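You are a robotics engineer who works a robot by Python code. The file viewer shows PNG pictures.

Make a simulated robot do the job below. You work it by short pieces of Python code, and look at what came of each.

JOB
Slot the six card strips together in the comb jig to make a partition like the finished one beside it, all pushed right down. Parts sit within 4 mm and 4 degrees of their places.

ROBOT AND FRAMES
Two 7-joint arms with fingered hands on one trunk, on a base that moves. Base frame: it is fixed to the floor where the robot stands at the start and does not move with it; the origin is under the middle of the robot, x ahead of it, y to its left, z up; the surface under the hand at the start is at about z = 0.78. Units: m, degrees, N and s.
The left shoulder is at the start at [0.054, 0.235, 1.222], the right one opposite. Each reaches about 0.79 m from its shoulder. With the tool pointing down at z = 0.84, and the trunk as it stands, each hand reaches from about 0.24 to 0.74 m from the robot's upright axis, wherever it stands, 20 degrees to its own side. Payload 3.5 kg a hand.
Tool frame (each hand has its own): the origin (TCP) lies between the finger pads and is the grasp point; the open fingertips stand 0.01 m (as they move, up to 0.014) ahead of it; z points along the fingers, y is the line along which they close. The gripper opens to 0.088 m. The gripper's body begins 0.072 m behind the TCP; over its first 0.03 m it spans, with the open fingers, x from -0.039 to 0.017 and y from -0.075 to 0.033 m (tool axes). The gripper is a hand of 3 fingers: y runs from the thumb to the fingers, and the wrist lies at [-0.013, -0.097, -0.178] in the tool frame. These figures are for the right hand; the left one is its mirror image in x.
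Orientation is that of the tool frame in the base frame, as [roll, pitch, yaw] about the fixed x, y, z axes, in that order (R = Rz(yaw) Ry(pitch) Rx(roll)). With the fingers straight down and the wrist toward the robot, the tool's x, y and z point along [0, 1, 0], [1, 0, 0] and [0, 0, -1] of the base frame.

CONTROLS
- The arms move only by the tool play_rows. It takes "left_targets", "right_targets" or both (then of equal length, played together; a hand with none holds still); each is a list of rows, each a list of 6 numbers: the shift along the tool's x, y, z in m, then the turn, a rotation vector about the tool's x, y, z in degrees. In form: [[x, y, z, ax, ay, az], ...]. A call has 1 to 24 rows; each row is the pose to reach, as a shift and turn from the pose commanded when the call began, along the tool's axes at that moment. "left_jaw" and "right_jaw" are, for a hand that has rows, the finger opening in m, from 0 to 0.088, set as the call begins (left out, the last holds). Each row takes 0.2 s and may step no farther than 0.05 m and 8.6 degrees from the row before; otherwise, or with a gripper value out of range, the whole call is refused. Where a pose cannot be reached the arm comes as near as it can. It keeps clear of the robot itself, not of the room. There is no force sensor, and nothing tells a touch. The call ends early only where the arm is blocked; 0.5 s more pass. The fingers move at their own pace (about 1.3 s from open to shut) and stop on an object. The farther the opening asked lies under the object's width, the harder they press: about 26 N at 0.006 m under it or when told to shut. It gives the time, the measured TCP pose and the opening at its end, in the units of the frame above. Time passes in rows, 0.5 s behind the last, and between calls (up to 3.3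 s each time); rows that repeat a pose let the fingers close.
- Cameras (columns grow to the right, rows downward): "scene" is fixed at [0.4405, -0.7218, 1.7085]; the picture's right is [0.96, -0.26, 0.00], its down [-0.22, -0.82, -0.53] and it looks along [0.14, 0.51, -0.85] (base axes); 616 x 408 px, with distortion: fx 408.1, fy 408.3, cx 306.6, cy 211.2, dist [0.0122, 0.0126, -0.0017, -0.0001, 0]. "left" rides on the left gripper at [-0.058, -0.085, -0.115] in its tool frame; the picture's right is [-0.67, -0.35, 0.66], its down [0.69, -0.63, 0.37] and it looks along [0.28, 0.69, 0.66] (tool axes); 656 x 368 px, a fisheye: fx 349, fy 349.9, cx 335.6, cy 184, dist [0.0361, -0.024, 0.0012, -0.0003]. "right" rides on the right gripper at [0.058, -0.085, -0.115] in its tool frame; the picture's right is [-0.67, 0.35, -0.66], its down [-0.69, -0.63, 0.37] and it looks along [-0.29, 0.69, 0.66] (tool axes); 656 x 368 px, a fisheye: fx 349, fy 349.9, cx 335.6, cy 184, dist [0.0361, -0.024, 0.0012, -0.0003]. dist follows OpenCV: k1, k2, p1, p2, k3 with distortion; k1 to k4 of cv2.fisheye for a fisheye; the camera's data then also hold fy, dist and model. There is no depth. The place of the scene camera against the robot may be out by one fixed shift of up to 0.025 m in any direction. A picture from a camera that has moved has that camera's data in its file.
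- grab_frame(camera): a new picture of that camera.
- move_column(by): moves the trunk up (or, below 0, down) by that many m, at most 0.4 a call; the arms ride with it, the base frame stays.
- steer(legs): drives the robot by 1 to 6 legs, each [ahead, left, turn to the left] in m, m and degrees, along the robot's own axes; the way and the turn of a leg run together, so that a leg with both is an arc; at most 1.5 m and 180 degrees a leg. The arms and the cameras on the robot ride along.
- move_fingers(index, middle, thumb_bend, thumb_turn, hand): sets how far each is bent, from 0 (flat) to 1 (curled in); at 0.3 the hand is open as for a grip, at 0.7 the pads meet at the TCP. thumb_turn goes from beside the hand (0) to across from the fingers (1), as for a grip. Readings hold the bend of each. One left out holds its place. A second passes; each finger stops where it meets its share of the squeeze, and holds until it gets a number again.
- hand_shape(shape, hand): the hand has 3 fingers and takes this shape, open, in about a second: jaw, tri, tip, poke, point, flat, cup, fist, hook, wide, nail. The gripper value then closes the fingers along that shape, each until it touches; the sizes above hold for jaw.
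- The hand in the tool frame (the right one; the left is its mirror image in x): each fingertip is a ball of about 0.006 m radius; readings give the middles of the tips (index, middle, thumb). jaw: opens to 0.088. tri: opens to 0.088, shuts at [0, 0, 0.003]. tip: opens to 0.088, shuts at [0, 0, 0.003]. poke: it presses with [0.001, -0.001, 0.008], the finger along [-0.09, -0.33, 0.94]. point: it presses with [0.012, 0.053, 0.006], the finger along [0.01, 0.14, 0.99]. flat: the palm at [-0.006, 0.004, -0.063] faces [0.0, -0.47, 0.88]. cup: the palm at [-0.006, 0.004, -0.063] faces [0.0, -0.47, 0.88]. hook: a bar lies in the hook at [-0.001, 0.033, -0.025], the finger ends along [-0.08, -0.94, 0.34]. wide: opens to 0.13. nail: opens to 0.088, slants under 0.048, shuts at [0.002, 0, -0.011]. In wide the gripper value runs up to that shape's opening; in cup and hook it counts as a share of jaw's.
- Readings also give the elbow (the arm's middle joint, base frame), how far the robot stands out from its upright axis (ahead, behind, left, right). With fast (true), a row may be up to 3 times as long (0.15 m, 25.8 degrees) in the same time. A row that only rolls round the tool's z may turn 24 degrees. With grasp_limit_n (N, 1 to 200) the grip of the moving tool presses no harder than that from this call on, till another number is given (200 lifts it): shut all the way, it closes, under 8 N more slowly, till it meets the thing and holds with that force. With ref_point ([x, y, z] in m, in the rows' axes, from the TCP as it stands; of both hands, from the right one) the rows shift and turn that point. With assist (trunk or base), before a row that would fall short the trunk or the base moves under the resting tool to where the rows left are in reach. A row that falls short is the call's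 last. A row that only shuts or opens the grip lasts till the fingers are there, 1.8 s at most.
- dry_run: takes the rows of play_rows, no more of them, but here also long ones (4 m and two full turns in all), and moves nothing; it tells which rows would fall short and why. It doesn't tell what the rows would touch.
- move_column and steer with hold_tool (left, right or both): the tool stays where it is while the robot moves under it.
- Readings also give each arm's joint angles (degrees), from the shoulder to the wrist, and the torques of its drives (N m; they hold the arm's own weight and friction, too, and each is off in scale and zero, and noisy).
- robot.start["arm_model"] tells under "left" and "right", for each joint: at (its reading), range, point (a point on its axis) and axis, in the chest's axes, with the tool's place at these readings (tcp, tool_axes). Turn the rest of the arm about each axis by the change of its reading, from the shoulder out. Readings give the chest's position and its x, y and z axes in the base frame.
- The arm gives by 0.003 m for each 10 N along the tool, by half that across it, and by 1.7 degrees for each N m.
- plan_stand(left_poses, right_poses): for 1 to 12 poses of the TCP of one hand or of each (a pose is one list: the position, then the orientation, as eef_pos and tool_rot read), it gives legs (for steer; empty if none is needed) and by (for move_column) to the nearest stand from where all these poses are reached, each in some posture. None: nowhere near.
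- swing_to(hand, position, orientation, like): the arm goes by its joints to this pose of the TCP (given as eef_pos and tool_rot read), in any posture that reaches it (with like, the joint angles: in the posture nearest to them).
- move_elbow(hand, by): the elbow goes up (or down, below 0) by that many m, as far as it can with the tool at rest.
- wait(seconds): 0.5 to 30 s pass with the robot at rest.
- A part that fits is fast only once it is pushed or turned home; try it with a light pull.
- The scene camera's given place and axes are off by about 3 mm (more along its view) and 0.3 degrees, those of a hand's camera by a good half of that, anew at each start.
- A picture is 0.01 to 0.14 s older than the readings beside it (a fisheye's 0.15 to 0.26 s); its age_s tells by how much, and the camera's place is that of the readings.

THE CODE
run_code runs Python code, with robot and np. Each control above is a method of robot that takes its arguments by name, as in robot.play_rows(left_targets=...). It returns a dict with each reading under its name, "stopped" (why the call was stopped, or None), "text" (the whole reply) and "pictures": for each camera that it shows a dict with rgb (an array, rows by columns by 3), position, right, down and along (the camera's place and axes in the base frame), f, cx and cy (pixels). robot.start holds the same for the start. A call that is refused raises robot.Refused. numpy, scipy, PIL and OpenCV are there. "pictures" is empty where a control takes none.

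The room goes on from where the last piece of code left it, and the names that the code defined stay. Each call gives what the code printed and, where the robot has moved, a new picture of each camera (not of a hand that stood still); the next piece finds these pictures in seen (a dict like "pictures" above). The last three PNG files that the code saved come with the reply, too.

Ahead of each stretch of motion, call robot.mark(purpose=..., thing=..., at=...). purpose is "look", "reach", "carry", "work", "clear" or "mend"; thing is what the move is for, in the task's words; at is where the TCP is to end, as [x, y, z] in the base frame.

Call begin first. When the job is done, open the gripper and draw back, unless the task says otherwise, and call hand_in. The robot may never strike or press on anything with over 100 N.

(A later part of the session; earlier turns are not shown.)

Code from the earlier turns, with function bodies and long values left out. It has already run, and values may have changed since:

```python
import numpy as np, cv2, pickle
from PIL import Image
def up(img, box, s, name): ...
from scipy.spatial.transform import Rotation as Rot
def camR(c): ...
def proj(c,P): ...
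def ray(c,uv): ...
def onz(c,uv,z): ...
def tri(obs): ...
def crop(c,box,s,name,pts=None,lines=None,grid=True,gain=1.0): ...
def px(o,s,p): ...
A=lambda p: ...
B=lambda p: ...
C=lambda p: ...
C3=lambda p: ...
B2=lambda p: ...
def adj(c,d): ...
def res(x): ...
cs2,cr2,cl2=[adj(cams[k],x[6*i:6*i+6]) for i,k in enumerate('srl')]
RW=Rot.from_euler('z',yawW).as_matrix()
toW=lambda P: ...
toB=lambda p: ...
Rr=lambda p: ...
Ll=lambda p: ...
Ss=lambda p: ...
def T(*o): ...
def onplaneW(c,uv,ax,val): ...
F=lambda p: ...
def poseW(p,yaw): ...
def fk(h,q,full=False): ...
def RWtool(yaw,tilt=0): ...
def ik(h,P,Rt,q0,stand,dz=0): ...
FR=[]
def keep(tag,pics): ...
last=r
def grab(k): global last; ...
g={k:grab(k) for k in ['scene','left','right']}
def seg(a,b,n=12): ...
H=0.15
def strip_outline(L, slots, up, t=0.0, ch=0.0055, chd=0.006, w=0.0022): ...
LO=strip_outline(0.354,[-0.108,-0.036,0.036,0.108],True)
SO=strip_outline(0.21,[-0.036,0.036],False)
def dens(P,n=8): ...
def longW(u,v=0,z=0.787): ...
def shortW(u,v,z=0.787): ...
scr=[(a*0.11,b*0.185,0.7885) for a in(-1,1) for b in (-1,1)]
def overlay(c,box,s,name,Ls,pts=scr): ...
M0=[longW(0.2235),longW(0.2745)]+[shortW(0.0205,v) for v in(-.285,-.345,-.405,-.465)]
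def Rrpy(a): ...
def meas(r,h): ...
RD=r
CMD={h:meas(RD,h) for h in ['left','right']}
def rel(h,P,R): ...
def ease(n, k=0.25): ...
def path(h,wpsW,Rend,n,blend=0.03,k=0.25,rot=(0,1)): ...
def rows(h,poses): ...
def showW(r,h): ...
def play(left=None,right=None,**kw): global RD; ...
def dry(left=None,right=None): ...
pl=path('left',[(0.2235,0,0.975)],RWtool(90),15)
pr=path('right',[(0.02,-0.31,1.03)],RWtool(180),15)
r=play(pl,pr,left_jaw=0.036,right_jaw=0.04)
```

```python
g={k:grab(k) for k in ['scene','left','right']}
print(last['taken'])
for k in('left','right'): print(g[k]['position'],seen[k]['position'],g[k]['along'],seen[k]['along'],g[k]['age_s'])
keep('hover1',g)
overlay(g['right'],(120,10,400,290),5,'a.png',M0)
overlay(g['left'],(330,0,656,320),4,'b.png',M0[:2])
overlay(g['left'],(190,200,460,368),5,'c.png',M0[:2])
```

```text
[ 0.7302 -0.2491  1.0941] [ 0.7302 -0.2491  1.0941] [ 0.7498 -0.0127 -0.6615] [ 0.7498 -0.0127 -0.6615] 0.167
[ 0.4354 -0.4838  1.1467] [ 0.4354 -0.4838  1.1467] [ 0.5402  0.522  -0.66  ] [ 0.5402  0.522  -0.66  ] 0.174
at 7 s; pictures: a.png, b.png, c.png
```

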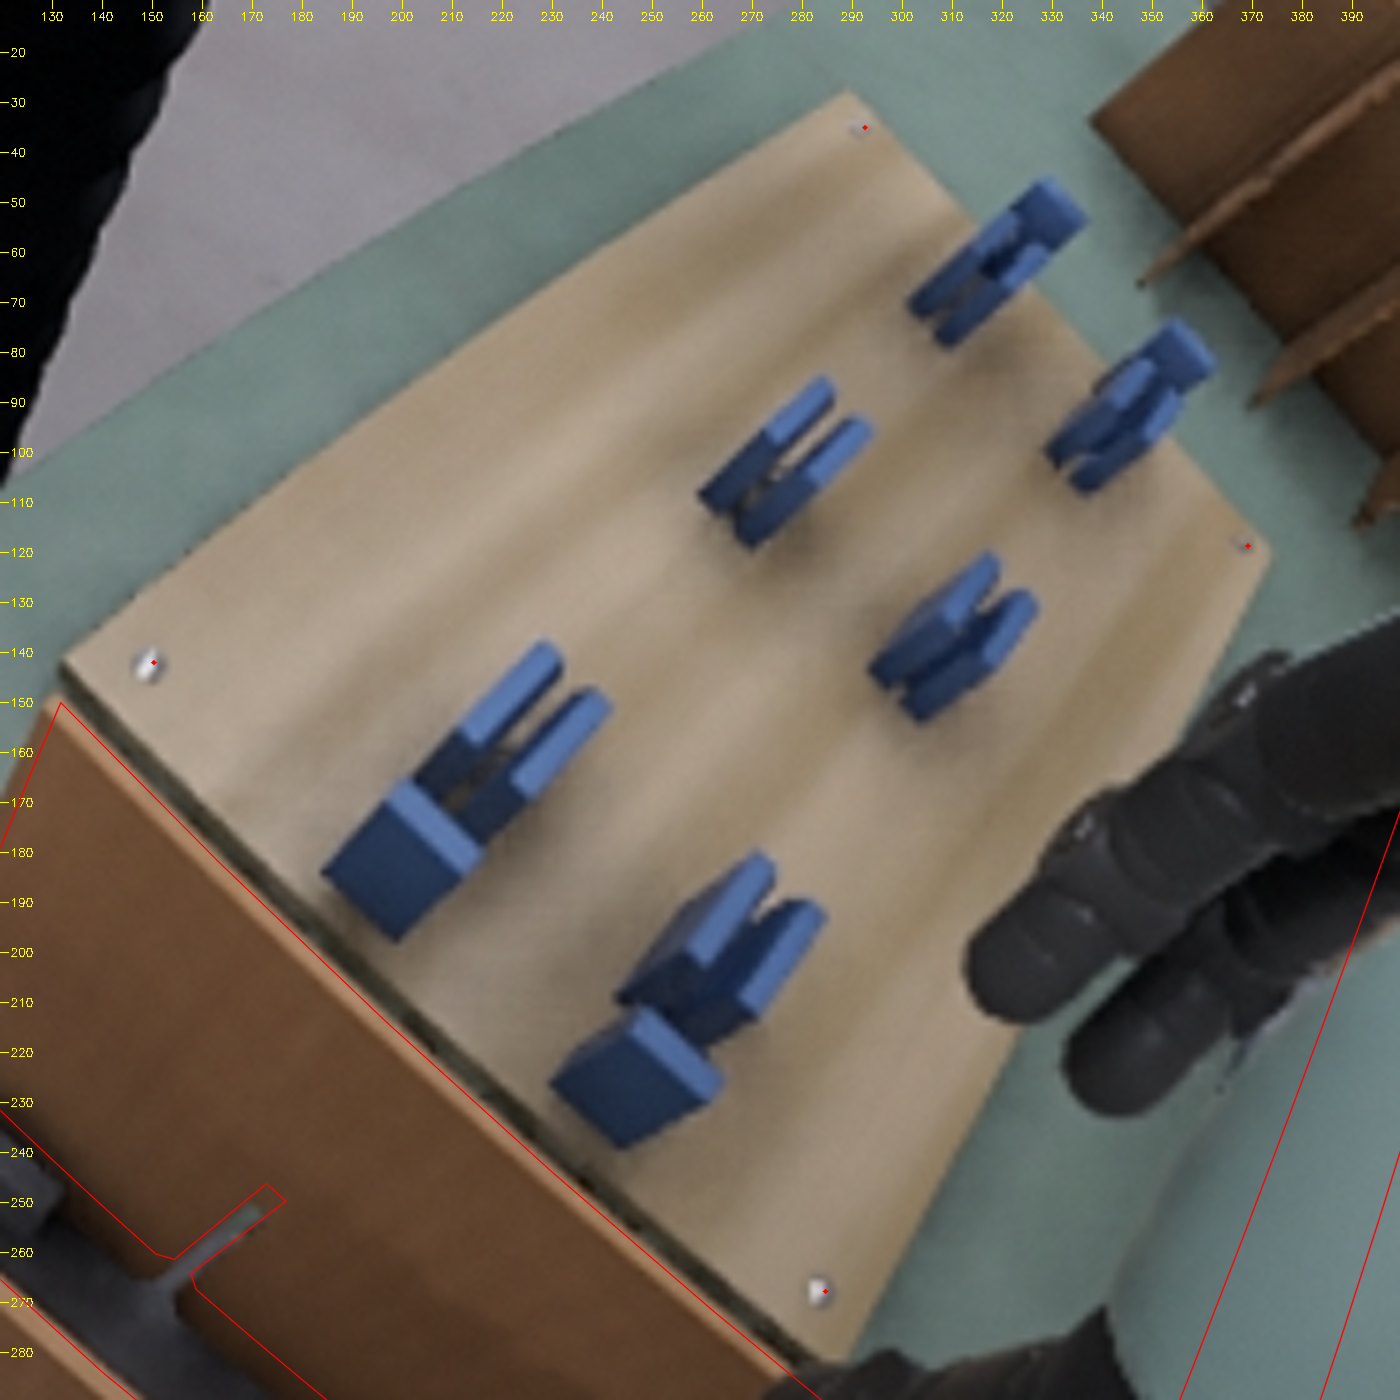

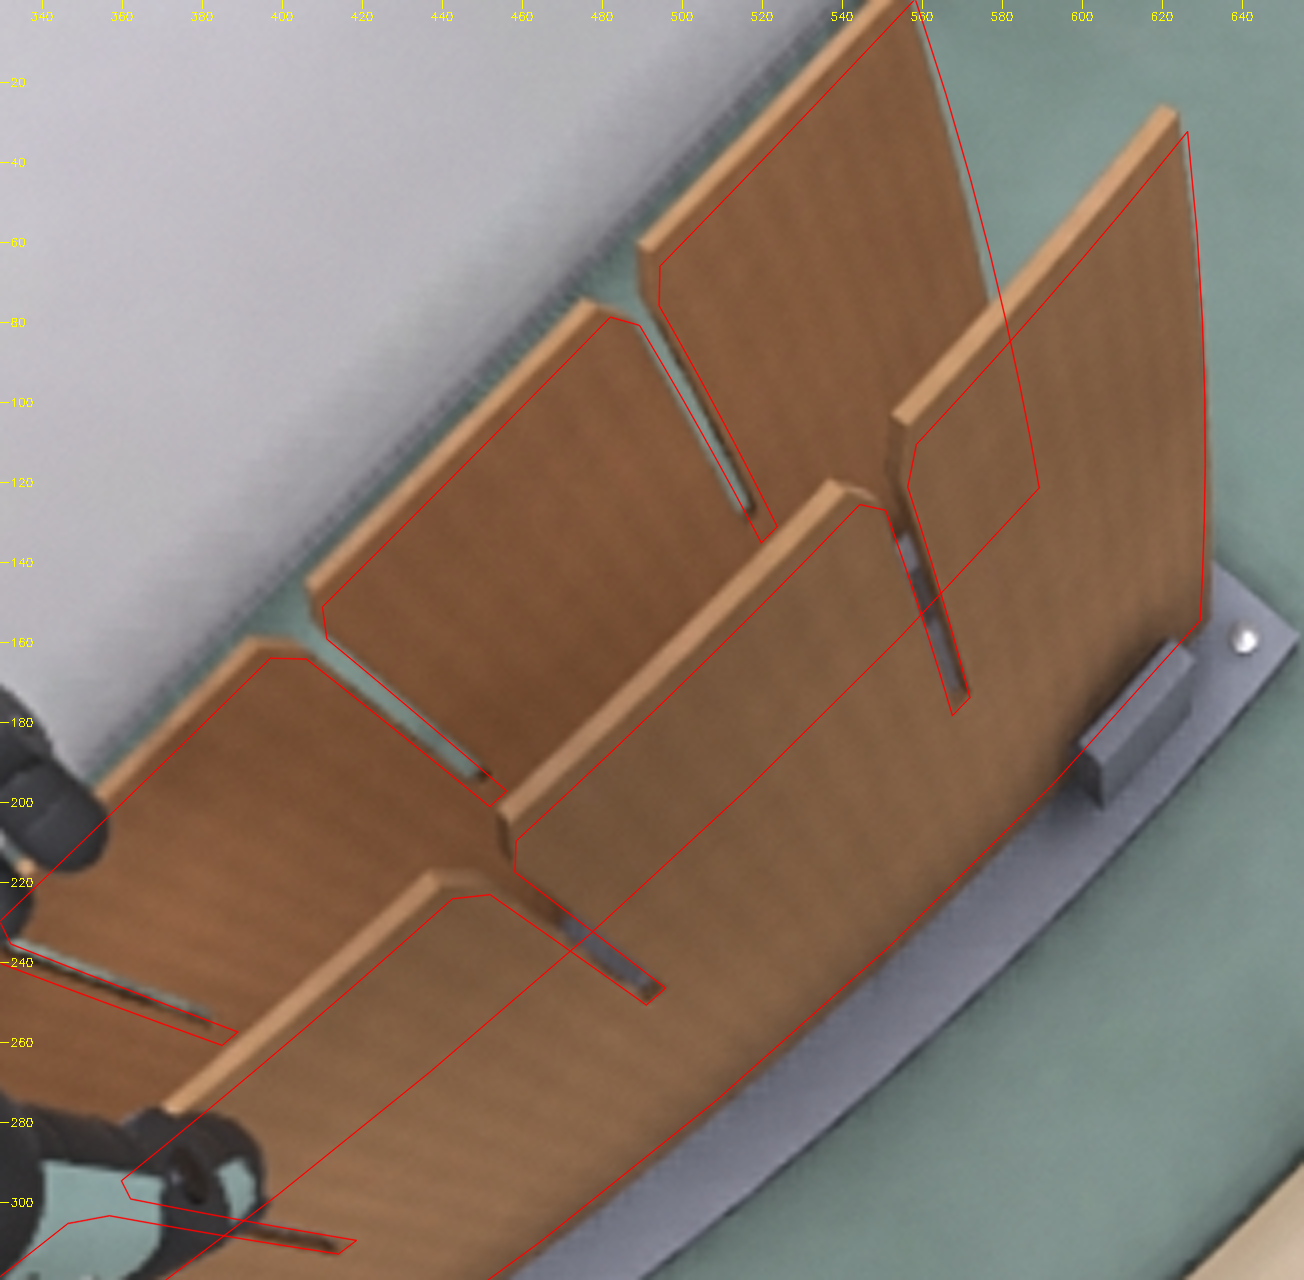

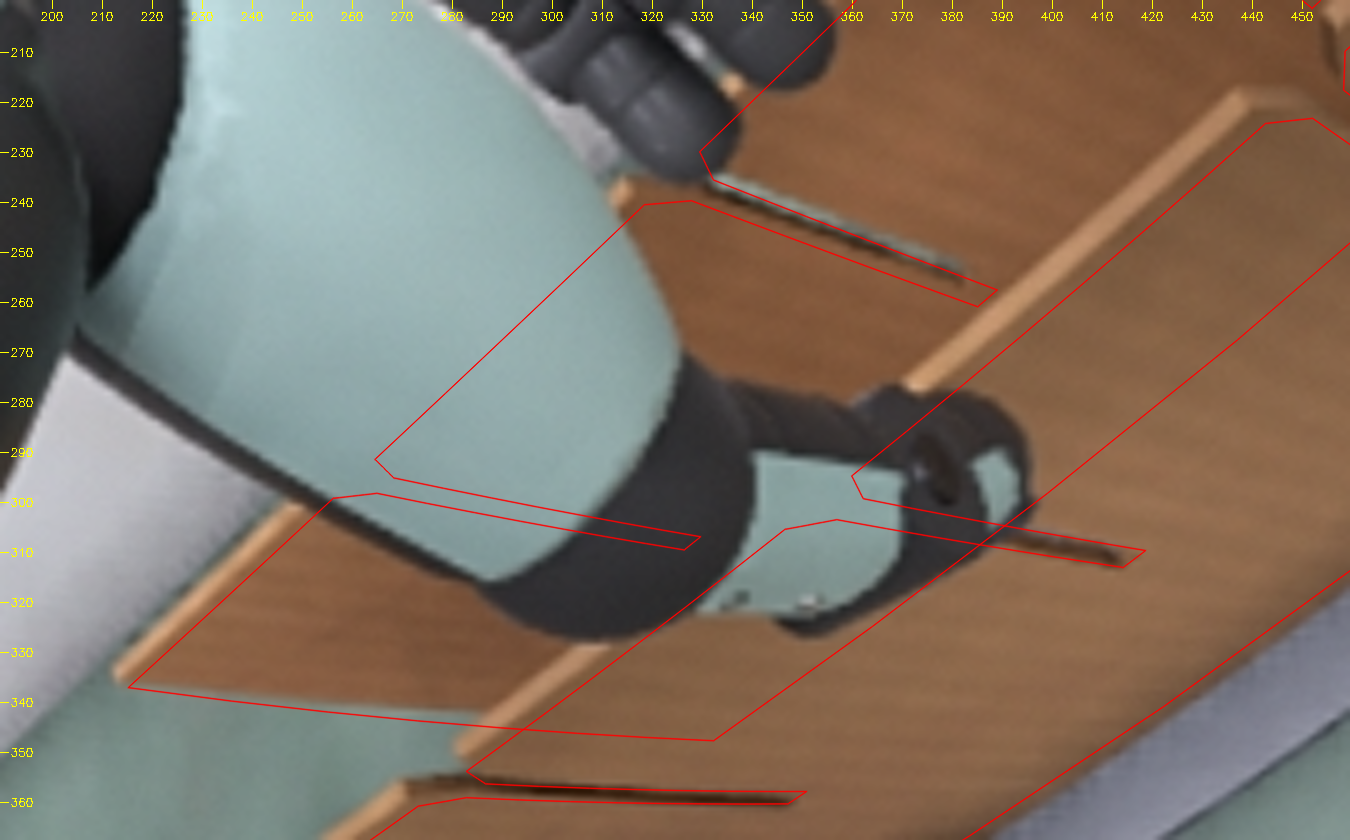

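```python
from scipy.ndimage import map_coordinates, gaussian_filter
G=dict(t=0.004,H=0.15,LL=0.354,LS=0.21,p=0.072,w=0.0045,cw=0.0065,cd=0.009,sd=0.076,
       ju=0,jv=0,jyaw=0,jz=0.787,pu=0.12,pv=0.195,g=0.0025,o=0.0117,h=0.038,g2=0.0055,h1=0.02,cl=0.0178,cv=0.1435,
       e0=0.179,e1=0.191,e2=0.185,hs=0.044,hs1=0.025,ew=0.0117)
def outline(G,kind):
    H=G['H']; up=kind=='L'; L=G['LL'] if up else G['LS']; sl=np.array([-1.5,-.5,.5,1.5] if up else [-.5,.5])*G['p']; w=G['w']/2
    pts=[(-L/2,H),(-L/2,0)]
    for s in sl:
        pts+=[(s-G['cw'],0),(s-w,G['cd']),(s-w,G['sd']),(s+w,G['sd']),(s+w,G['cd']),(s+G['cw'],0)]
    pts+=[(L/2,0),(L/2,H)]; P=np.array(pts)
    if up: P[:,1]=H-P[:,1]
    P[:,1]-=H   # origin at the middle of the top edge
    return P
# prism: poly(n,2), halfthick, R (cols: a,b,normal), origin (W)
RL=np.array([[0,1,0],[0,0,1],[1,0,0]],float).T; RS=np.array([[1,0,0],[0,0,1],[0,-1,0]],float).T
def stripprism(G,kind,pose):
    return (outline(G,kind),G['t']/2,Rot.from_rotvec(pose[3:]).as_matrix()@(RL if kind=='L' else RS),np.array(pose[:3]),'card')
def jigprisms(G):
    Rj=Rot.from_euler('z',G['jyaw']).as_matrix(); oj=np.array([G['ju'],G['jv'],G['jz']]); out=[]
    out.append((np.array([(-1,-1),(1,-1),(1,1),(-1,1)])*[G['pu'],G['pv']],0.003,Rj,oj-[0,0,0.003],'plate'))
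    jaw=np.array([(G['g'],0),(G['o'],0),(G['o'],G['h']),(G['g2'],G['h']),(G['g'],G['h1'])])
    st=np.array([(G['e0'],0),(G['e1'],0),(G['e1'],G['hs']),(G['e2'],G['hs']),(G['e0'],G['hs1'])])
    for a in(-1,1):
        for b in(-1,0,1):
            for s in(-1,1): out.append((jaw*[s,1],G['cl'],Rj@RS,oj+Rj@[a*G['p']/2,b*G['cv'],0],'blue'))
        for s in(-1,1): out.append((st*[s,1],G['ew'],Rj@RL,oj+Rj@[a*G['p']/2,0,0],'blue'))
    return out
def verts(pr):
    P,ht,R,o,_=pr; n=len(P)
    return np.r_[np.c_[P,np.full(n,ht)],np.c_[P,np.full(n,-ht)]]@R.T+o
def edges(n): return [(i,(i+1)%n) for i in range(n)]+[(n+i,n+(i+1)%n) for i in range(n)]+[(i,n+i) for i in range(n)]
def inpoly(P,q):
    x,y=q[...,0],q[...,1]; ins=np.zeros(x.shape,bool)
    for i in range(len(P)):
        (x1,y1),(x2,y2)=P[i],P[(i+1)%len(P)]
        if y1!=y2: ins^=((y1>y)!=(y2>y))&(x<(x2-x1)*(y-y1)/(y2-y1)+x1)
    return ins
def occluded(prs,cam,X,eps=0.0003):
    occ=np.zeros(len(X),bool); D=cam-X; Ln=np.linalg.norm(D,axis=1); D=D/Ln[:,None]
    for P,ht,R,o,_ in prs:
        x=(X-o)@R; d=D@R; d=np.where(np.abs(d)<1e-9,1e-9,d)
        lo=np.r_[P.min(0),-ht]+1e-5; hi=np.r_[P.max(0),ht]-1e-5
        t1=(lo-x)/d; t2=(hi-x)/d; tn=np.maximum(np.minimum(t1,t2).max(1),eps); tf=np.minimum(np.maximum(t1,t2).min(1),Ln)
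        m=np.where((tf>tn)&~occ)[0]
        if len(m)==0: continue
        ts=tn[m,None]+(tf-tn)[m,None]*np.linspace(0.001,0.999,14)
        q=x[m,None,:2]+d[m,None,:2]*ts[...,None]
        occ[m]|=inpoly(P,q).any(1)
    return occ
def camW(c):
    c2=dict(c); R=camR(c)@RW; c2['position']=toW(c['position']); c2['right'],c2['down'],c2['along']=R; return c2
def adjc(c,d):  # d in camera axes
    R=camR(c); c2=dict(c); c2['position']=c['position']+d[:3]@R
    c2['right'],c2['down'],c2['along']=Rot.from_rotvec(d[3:]).as_matrix().T@R; return c2
def samples(prs,c,step=3.0,use=None):
    V=[verts(p) for p in prs]; off=np.r_[0,np.cumsum([len(v) for v in V])]; VV=np.concatenate(V); I=[]
    for k,v in enumerate(V):
        if use is not None and k not in use: continue
        uv=proj(c,v)
        for a,b in edges(len(v)//2):
            n=int(min(np.linalg.norm(uv[a]-uv[b]),600)/step)
            for s in (np.arange(n)+0.5)/max(n,1): I.append((off[k]+a,off[k]+b,s,k))
    I=np.array(I); a=I[:,0].astype(int); b=I[:,1].astype(int); s=I[:,2:3]; k=I[:,3].astype(int)
    X=VV[a]*(1-s)+VV[b]*s; uv=proj(c,X); Hh,Ww=c['rgb'].shape[:2]
    ok=(uv[:,0]>4)&(uv[:,0]<Ww-5)&(uv[:,1]>4)&(uv[:,1]<Hh-5)&((X-c['position'])@c['along']>0)
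    ok[ok]=~occluded(prs,c['position'],X[ok])
    a,b,s,k,X,uv=a[ok],b[ok],s[ok],k[ok],X[ok],uv[ok]
    T=proj(c,X+(VV[b]-VV[a])*1e-3)-uv; T/=np.linalg.norm(T,axis=1)[:,None]+1e-12
    return dict(a=a,b=b,s=s,k=k,uv=uv,n=np.c_[-T[:,1],T[:,0]],T=T)
def draw(c,prs,box,s,name,gain=1.0,use=None):
    sm=samples(prs,c,step=1.2,use=use); im=crop(c,box,s,name,gain=gain)
    q=np.round((sm['uv']-box[:2]+0.5)*s-0.5).astype(int)
    ok=(q[:,0]>=0)&(q[:,0]<im.shape[1]-1)&(q[:,1]>=0)&(q[:,1]<im.shape[0]-1); q=q[ok]
    for dx in(0,1):
        for dy in(0,1): im[q[:,1]+dy,q[:,0]+dx]=(255,0,0)
    Image.fromarray(im).save(name); return im
ST={'L1':('L',np.array([0.2235,0,0.938,0,0,0.])),'L2':('L',np.array([0.2745,0,0.938,0,0,0.]))}
for i in range(4): ST['S%d'%(i+1)]=('S',np.array([0.0205,-0.285-0.06*i,0.938,0,0,0.]))
def scene(G,ST): return jigprisms(G)+[stripprism(G,k,p) for k,p in ST.values()]
draw(camW(g['right']),scene(G,ST),(120,10,400,290),5,'a.png')
draw(camW(cl2),scene(G,ST),(380,90,656,300),5,'b.png')
print([(t,k) for t,k,c in FR])
```

```text
[('start', 'scene'), ('start', 'right'), ('start', 'left'), ('drive', 'scene'), ('drive', 'left'), ('drive', 'right'), ('hover1', 'scene'), ('hover1', 'left'), ('hover1', 'right')]
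at 7 s; pictures: a.png, b.png
```

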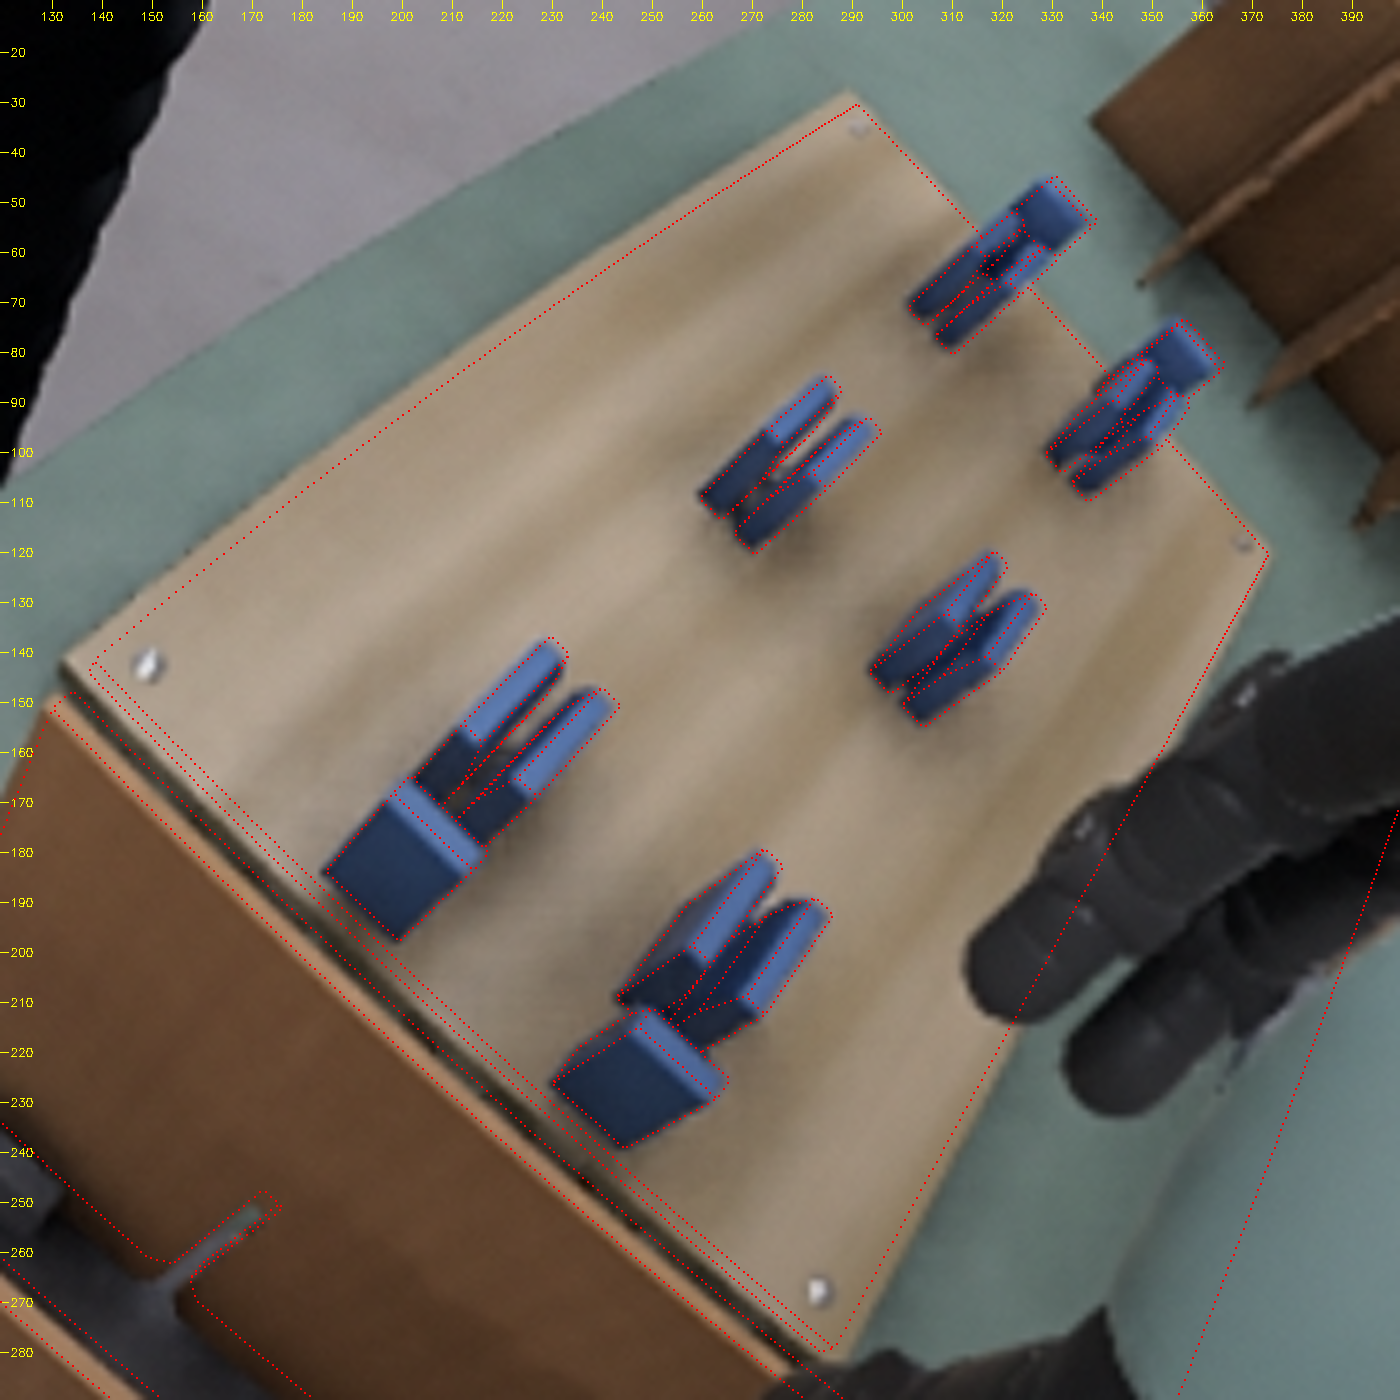

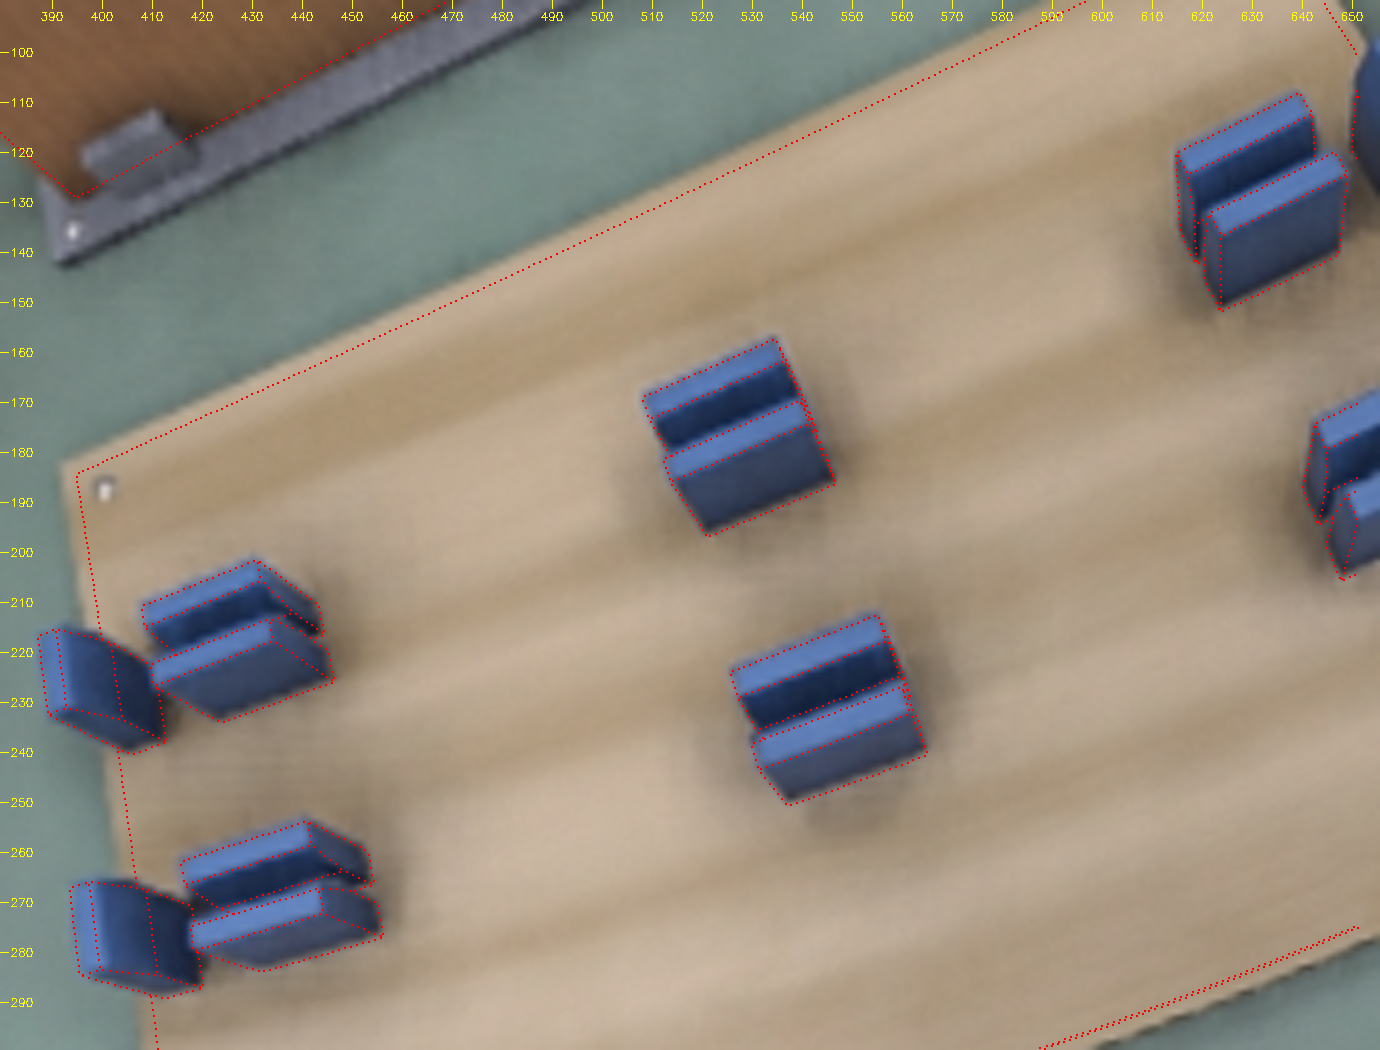

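```python
def handmask(c):
    # the gripper: dark grey or pale teal pixels inside a generous polygon
    im=c['rgb'].astype(float); m=np.zeros(im.shape[:2],np.uint8)
    if c['name']=='scene': return m>0
    w=c.get('jaw',0.088)
    base=[(0,140),(80,195),(130,160),(180,118),(240,112),(275,130)]
    if w>0.07: tip=[(325,145),(343,172),(322,205),(300,210),(335,265),(400,300),(428,345),(420,368),(370,360),(310,332),(270,315),(205,275),(160,368),(0,368)]
    elif w>0.025: tip=[(320,155),(362,200),(355,222),(340,238),(330,268),(395,274),(402,305),(355,332),(295,333),(205,277),(160,368),(0,368)]
    else: tip=[(320,160),(365,205),(385,240),(390,275),(360,315),(310,335),(205,280),(160,368),(0,368)]
    P=np.array(base+tip,float)
    if c['name']=='right': P[:,0]=671.2-P[:,0]
    cv2.fillPoly(m,[np.round(P).astype(np.int32)],1); return cv2.dilate(m,np.ones((5,5),np.uint8))>0
def prep(c,name,jaw=0.088,boxes=()):
    c=camW(c); c['name']=name; c['jaw']=jaw; c['mask']=handmask(c)
    for x0,y0,x1,y1 in boxes: c['mask'][y0:y1,x0:x1]=True
    c['f32']=[gaussian_filter(c['rgb'][...,i].astype(np.float32),0.5) for i in range(3)]
    return c
def profiles(c,sm,R):
    d=np.arange(-R-0.5,R+0.51,0.25); pr=0
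    for tt in(-1,0,1):
        q=sm['uv'][:,None,:]+sm['n'][:,None,:]*d[None,:,None]+tt*sm['T'][:,None,:]
        pr=pr+np.stack([map_coordinates(ch,[q[...,1],q[...,0]],order=1,mode='nearest') for ch in c['f32']],-1)/3
    gr=np.linalg.norm(pr[:,4:]-pr[:,:-4],axis=-1); return d[2:-2],gr
def sub(sm,m): return {k:v[m] for k,v in sm.items()}
def unmasked(c,sm):
    q=np.round(sm['uv']).astype(int); return sub(sm,~c['mask'][q[:,1],q[:,0]])
def match(c,sm,R,thr=6):
    sm=unmasked(c,sm)
    if len(sm['uv'])==0: sm['m']=sm['uv']; sm['w']=np.zeros(0); return sm
    d,gr=profiles(c,sm,R+0.5)
    pk=(gr[:,1:-1]>=gr[:,:-2])&(gr[:,1:-1]>gr[:,2:]); sc=np.where(pk,gr[:,1:-1]*np.exp(-0.5*(d[1:-1]/(0.8*R))**2),0)
    j=sc.argmax(1)+1; i=np.arange(len(j)); a,b,e=gr[i,j-1],gr[i,j],gr[i,j+1]
    off=d[j]+0.25*0.5*(a-e)/np.minimum(a-2*b+e,-1e-6); ok=(sc.max(1)>0)&(b>thr)
    # neighbours closer than 2 px bias each other
    from scipy.spatial import cKDTree
    tr=cKDTree(sm['uv']); near=np.zeros(len(j),bool)
    for p,q in tr.query_pairs(2.4):
        if (sm['a'][p],sm['b'][p])!=(sm['a'][q],sm['b'][q]) and abs(sm['n'][p]@sm['n'][q])>0.9: near[p]=near[q]=True
    sm['m']=sm['uv']+sm['n']*off[:,None]; sm['w']=np.minimum(b/20,1)*np.where(near,0.4,1); return sub(sm,ok)
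def bestshift(c,sm,R=8):
    sm=unmasked(c,sm); gy=[np.gradient(ch) for ch in c['f32']]; best=[]
    for dx in np.arange(-R,R+.1,1):
        for dy in np.arange(-R,R+.1,1):
            q=sm['uv']+[dx,dy]; s=0
            for gyy,gxx in gy: s=s+(map_coordinates(gxx,[q[:,1],q[:,0]],order=1)*sm['n'][:,0]+map_coordinates(gyy,[q[:,1],q[:,0]],order=1)*sm['n'][:,1])**2
            best.append((np.minimum(np.sqrt(s),25).mean(),dx,dy))
    best.sort(reverse=True); return best[:3]
def eres(c,VV,m):
    X=VV[m['a']]*(1-m['s'])+VV[m['b']]*m['s']; return ((proj(c,X)-m['m'])*m['n']).sum(1)
def gn(f,x,it=3,h=1e-5):
    for _ in range(it):
        r,nrob=f(x); J=np.stack([(f(x+h*e)[0]-r)/h for e in np.eye(len(x))],1)
        w=np.ones(len(r)); w[:nrob]=1/(1+(r[:nrob]/0.35)**2)
        A_=J.T@(J*w[:,None]); x=x-np.linalg.solve(A_,J.T@(w*r))
    return x,np.linalg.inv(A_)
G.update(pu=0.122,pv=0.197)
FW=[prep(FR[0][2],'scene',boxes=[(0,0,300,108),(0,215,232,310)]),prep(FR[1][2],'right'),prep(FR[2][2],'left'),prep(FR[4][2],'left'),prep(FR[5][2],'right'),prep(FR[7][2],'left',0.036),prep(FR[8][2],'right',0.04)]
# scene camera: start from the point fit
sc0=camW(cs2); FW[0].update({k:sc0[k] for k in('position','right','down','along')})
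prs=scene(G,ST)
for c in FW: print(c['name'],bestshift(c,samples(prs,c)))
```

```text
scene [(np.float64(18.448865508732418), np.float64(0.0), np.float64(0.0)), (np.float64(17.298756371378385), np.float64(-1.0), np.float64(0.0)), (np.float64(17.128454494319264), np.float64(1.0), np.float64(0.0))]
right [(np.float64(16.90693985154604), np.float64(-1.0), np.float64(1.0)), (np.float64(16.742589397418207), np.float64(-1.0), np.float64(0.0)), (np.float64(16.70934342446759), np.float64(0.0), np.float64(0.0))]
left [(np.float64(18.62487142435741), np.float64(0.0), np.float64(-1.0)), (np.float64(17.62546911911117), np.float64(-1.0), np.float64(-1.0)), (np.float64(17.540136127723777), np.float64(0.0), np.float64(0.0))]
left [(np.float64(15.700601940584288), np.float64(0.0), np.float64(-1.0)), (np.float64(15.304923878441418), np.float64(0.0), np.float64(-2.0)), (np.float64(15.154780860658304), np.float64(-1.0), np.float64(-1.0))]
right [(np.float64(14.84290939525974), np.float64(0.0), np.float64(-2.0)), (np.float64(14.64007742092716), np.float64(1.0), np.float64(-3.0)), (np.float64(14.47347016143155), np.float64(1.0), np.float64(-2.0))]
left [(np.float64(16.332169149936323), np.float64(-4.0), np.float64(-4.0)), (np.float64(15.648239897390283), np.float64(-3.0), np.float64(-5.0)), (np.float64(15.481531715581124), np.float64(-3.0), np.float64(-4.0))]
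right [(np.float64(16.40435759043084), np.float64(-2.0), np.float64(0.0)), (np.float64(16.28375706247456), np.float64(-1.0), np.float64(1.0)), (np.float64(15.785322368182928), np.float64(-2.0), np.float64(1.0))]
at 7 s; pictures: none, as the robot has not moved
```

```python
import time
GK=list(G); G0=dict(G)
Gsig={k:0.002 for k in GK}; Gsig.update(t=0.0007,w=0.001,p=0.001,jyaw=0.005,jz=0.003,H=0.003,cd=0.004,h1=0.004,hs1=0.004)
SN=list(ST); ST0={k:v[1].copy() for k,v in ST.items()}
nG=len(GK); nS=6*len(SN); nF=len(FW)
def unpack(x):
    g_={k:G0[k]+x[i] for i,k in enumerate(GK)}
    st={n:(ST[n][0],ST0[n]+x[nG+6*i:nG+6*i+6]) for i,n in enumerate(SN)}
    he=x[nG+nS:nG+nS+12].reshape(2,6); fr=x[nG+nS+12:].reshape(nF,6)
    cams_=[adjc(c,fr[i]+(0 if c['name']=='scene' else he[int(c['name']=='right')])) for i,c in enumerate(FW)]
    return g_,st,he,fr,cams_
sig=np.r_[[Gsig[k] for k in GK],np.tile([.003,.003,.002,.015,.015,.015],len(SN)),np.tile([.0018]*3+[.003]*3,2),[.01]*3+[.006]*3,np.tile([.001]*3+[.002]*3,nF-1)]
xb=np.zeros(len(sig))
for i,(dx,dy) in enumerate([(0,0),(-1,.5),(0,-1),(0,-1),(0,-2),(-4,-4),(-1.5,.5)]):
    xb[nG+nS+12+6*i+3]=dy/349; xb[nG+nS+12+6*i+4]=-dx/349
t0=time.time()
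for R_ in [3,2.5,2,1.5,1.5]:
    g_,st,he,fr,cams_=unpack(xb); prs=scene(g_,st)
    MS=[match(c,samples(prs,c),R_) for c in cams_]
    def f(x):
        g_,st,he,fr,cams_=unpack(x); VV=np.concatenate([verts(p) for p in scene(g_,st)])
        r=np.concatenate([eres(c,VV,m)*m['w']*0.7 for c,m in zip(cams_,MS)])
        zz=np.array([(p[2]-g_['H']-g_['jz'])/0.001 for k,p in st.values()]); lv=np.array([p[3 if k=='L' else 4]/0.001 for k,p in st.values()])
        return np.r_[r,x/sig,zz,lv],len(r)
    xb,cov=gn(f,xb,2); r,n=f(xb); print(R_,n,np.median(np.abs(r[:n])),time.time()-t0)
G1,ST1,he,fr,cams_=unpack(xb); sd=np.sqrt(np.diag(cov))
print({k:(round(v*1000,1),round(sd[i]*1000,1)) for i,(k,v) in enumerate(G1.items())})
for k,v in ST1.items(): print(k,v[1][:3],np.degrees(v[1][3:]).round(2))
print(he*1000); print(fr*1000)
draw(cams_[5],scene(G1,ST1),(330,0,656,320),4,'a.png')
draw(cams_[4],scene(G1,ST1),(0,0,320,290),4,'b.png')
draw(cams_[6],scene(G1,ST1),(40,10,400,368),4,'c.png')
```

```text
3 7880 0.12367664473569653 1.5084707736968994
2.5 7989 0.09566167995108746 2.802091360092163
2 8002 0.0907074601544055 4.183429718017578
1.5 7834 0.08396010559382205 5.628647327423096
1.5 7869 0.0830283629400318 6.9842658042907715
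{'t': (np.float64(3.0), np.float64(0.1)), 'H': (np.float64(150.2), np.float64(0.6)), 'LL': (np.float64(354.6), np.float64(0.8)), 'LS': (np.float64(211.1), np.float64(0.6)), 'p': (np.float64(71.7), np.float64(0.2)), 'w': (np.float64(4.0), np.float64(0.2)), 'cw': (np.float64(5.9), np.float64(0.3)), 'cd': (np.float64(7.6), np.float64(0.9)), 'sd': (np.float64(75.4), np.float64(0.8)), 'ju': (np.float64(0.5), np.float64(0.8)), 'jv': (np.float64(-1.3), np.float64(0.9)), 'jyaw': (np.float64(2.1), np.float64(1.7)), 'jz': (np.float64(788.0), np.float64(0.9)), 'pu': (np.float64(124.0), np.float64(0.3)), 'pv': (np.float64(198.8), np.float64(0.4)), 'g': (np.float64(1.8), np.float64(0.4)), 'o': (np.float64(11.9), np.float64(0.1)), 'h': (np.float64(36.8), np.float64(0.3)), 'g2': (np.float64(4.8), np.float64(0.2)), 'h1': (np.float64(17.7), np.float64(1.8)), 'cl': (np.float64(17.8), np.float64(0.2)), 'cv': (np.float64(143.5), np.float64(0.4)), 'e0': (np.float64(178.4), np.float64(0.6)), 'e1': (np.float64(191.1), np.float64(0.5)), 'e2': (np.float64(183.2), np.float64(0.5)), 'hs': (np.float64(42.1), np.float64(0.5)), 'hs1': (np.float64(25.6), np.float64(2.3)), 'ew': (np.float64(11.9), np.float64(0.2))}
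L1 [ 0.2239 -0.0006  0.938 ] [-0.01  1.61  0.17]
L2 [ 0.2753 -0.0006  0.9376] [ 0.01 -1.57  0.19]
S1 [ 0.0211 -0.2854  0.9381] [-1.63 -0.    0.1 ]
S2 [ 0.021  -0.3451  0.9383] [-1.02  0.01  0.1 ]
S3 [ 0.0216 -0.4046  0.9386] [-1.08 -0.01  0.08]
S4 [ 0.0214 -0.464   0.9381] [-1.82 -0.    0.13]
[[ 0.6748  0.8951 -0.89   -0.0991  0.6388 -0.3488]
 [-0.061  -0.036   0.9839 -1.581   1.0673 -0.2276]]
[[ 1.1707  1.4393  2.4551  0.5315 -0.3714  0.3088]
 [ 0.5509 -0.7773 -0.7545 -0.8274  1.1903 -0.9589]
 [-0.0034  0.1825  0.2104 -0.0576 -0.114   0.0808]
 [-0.366  -0.8361 -0.5092 -0.5196 -0.1547 -0.2204]
 [-0.4286  0.6762  0.4835 -0.276  -2.4911  0.6042]
 [ 0.5777  0.9299  0.024   0.5332  0.5526 -0.0154]
 [-0.1411  0.09    0.5747  0.4008  1.7751  0.2536]]
at 7 s; pictures: a.png, b.png, c.png
```

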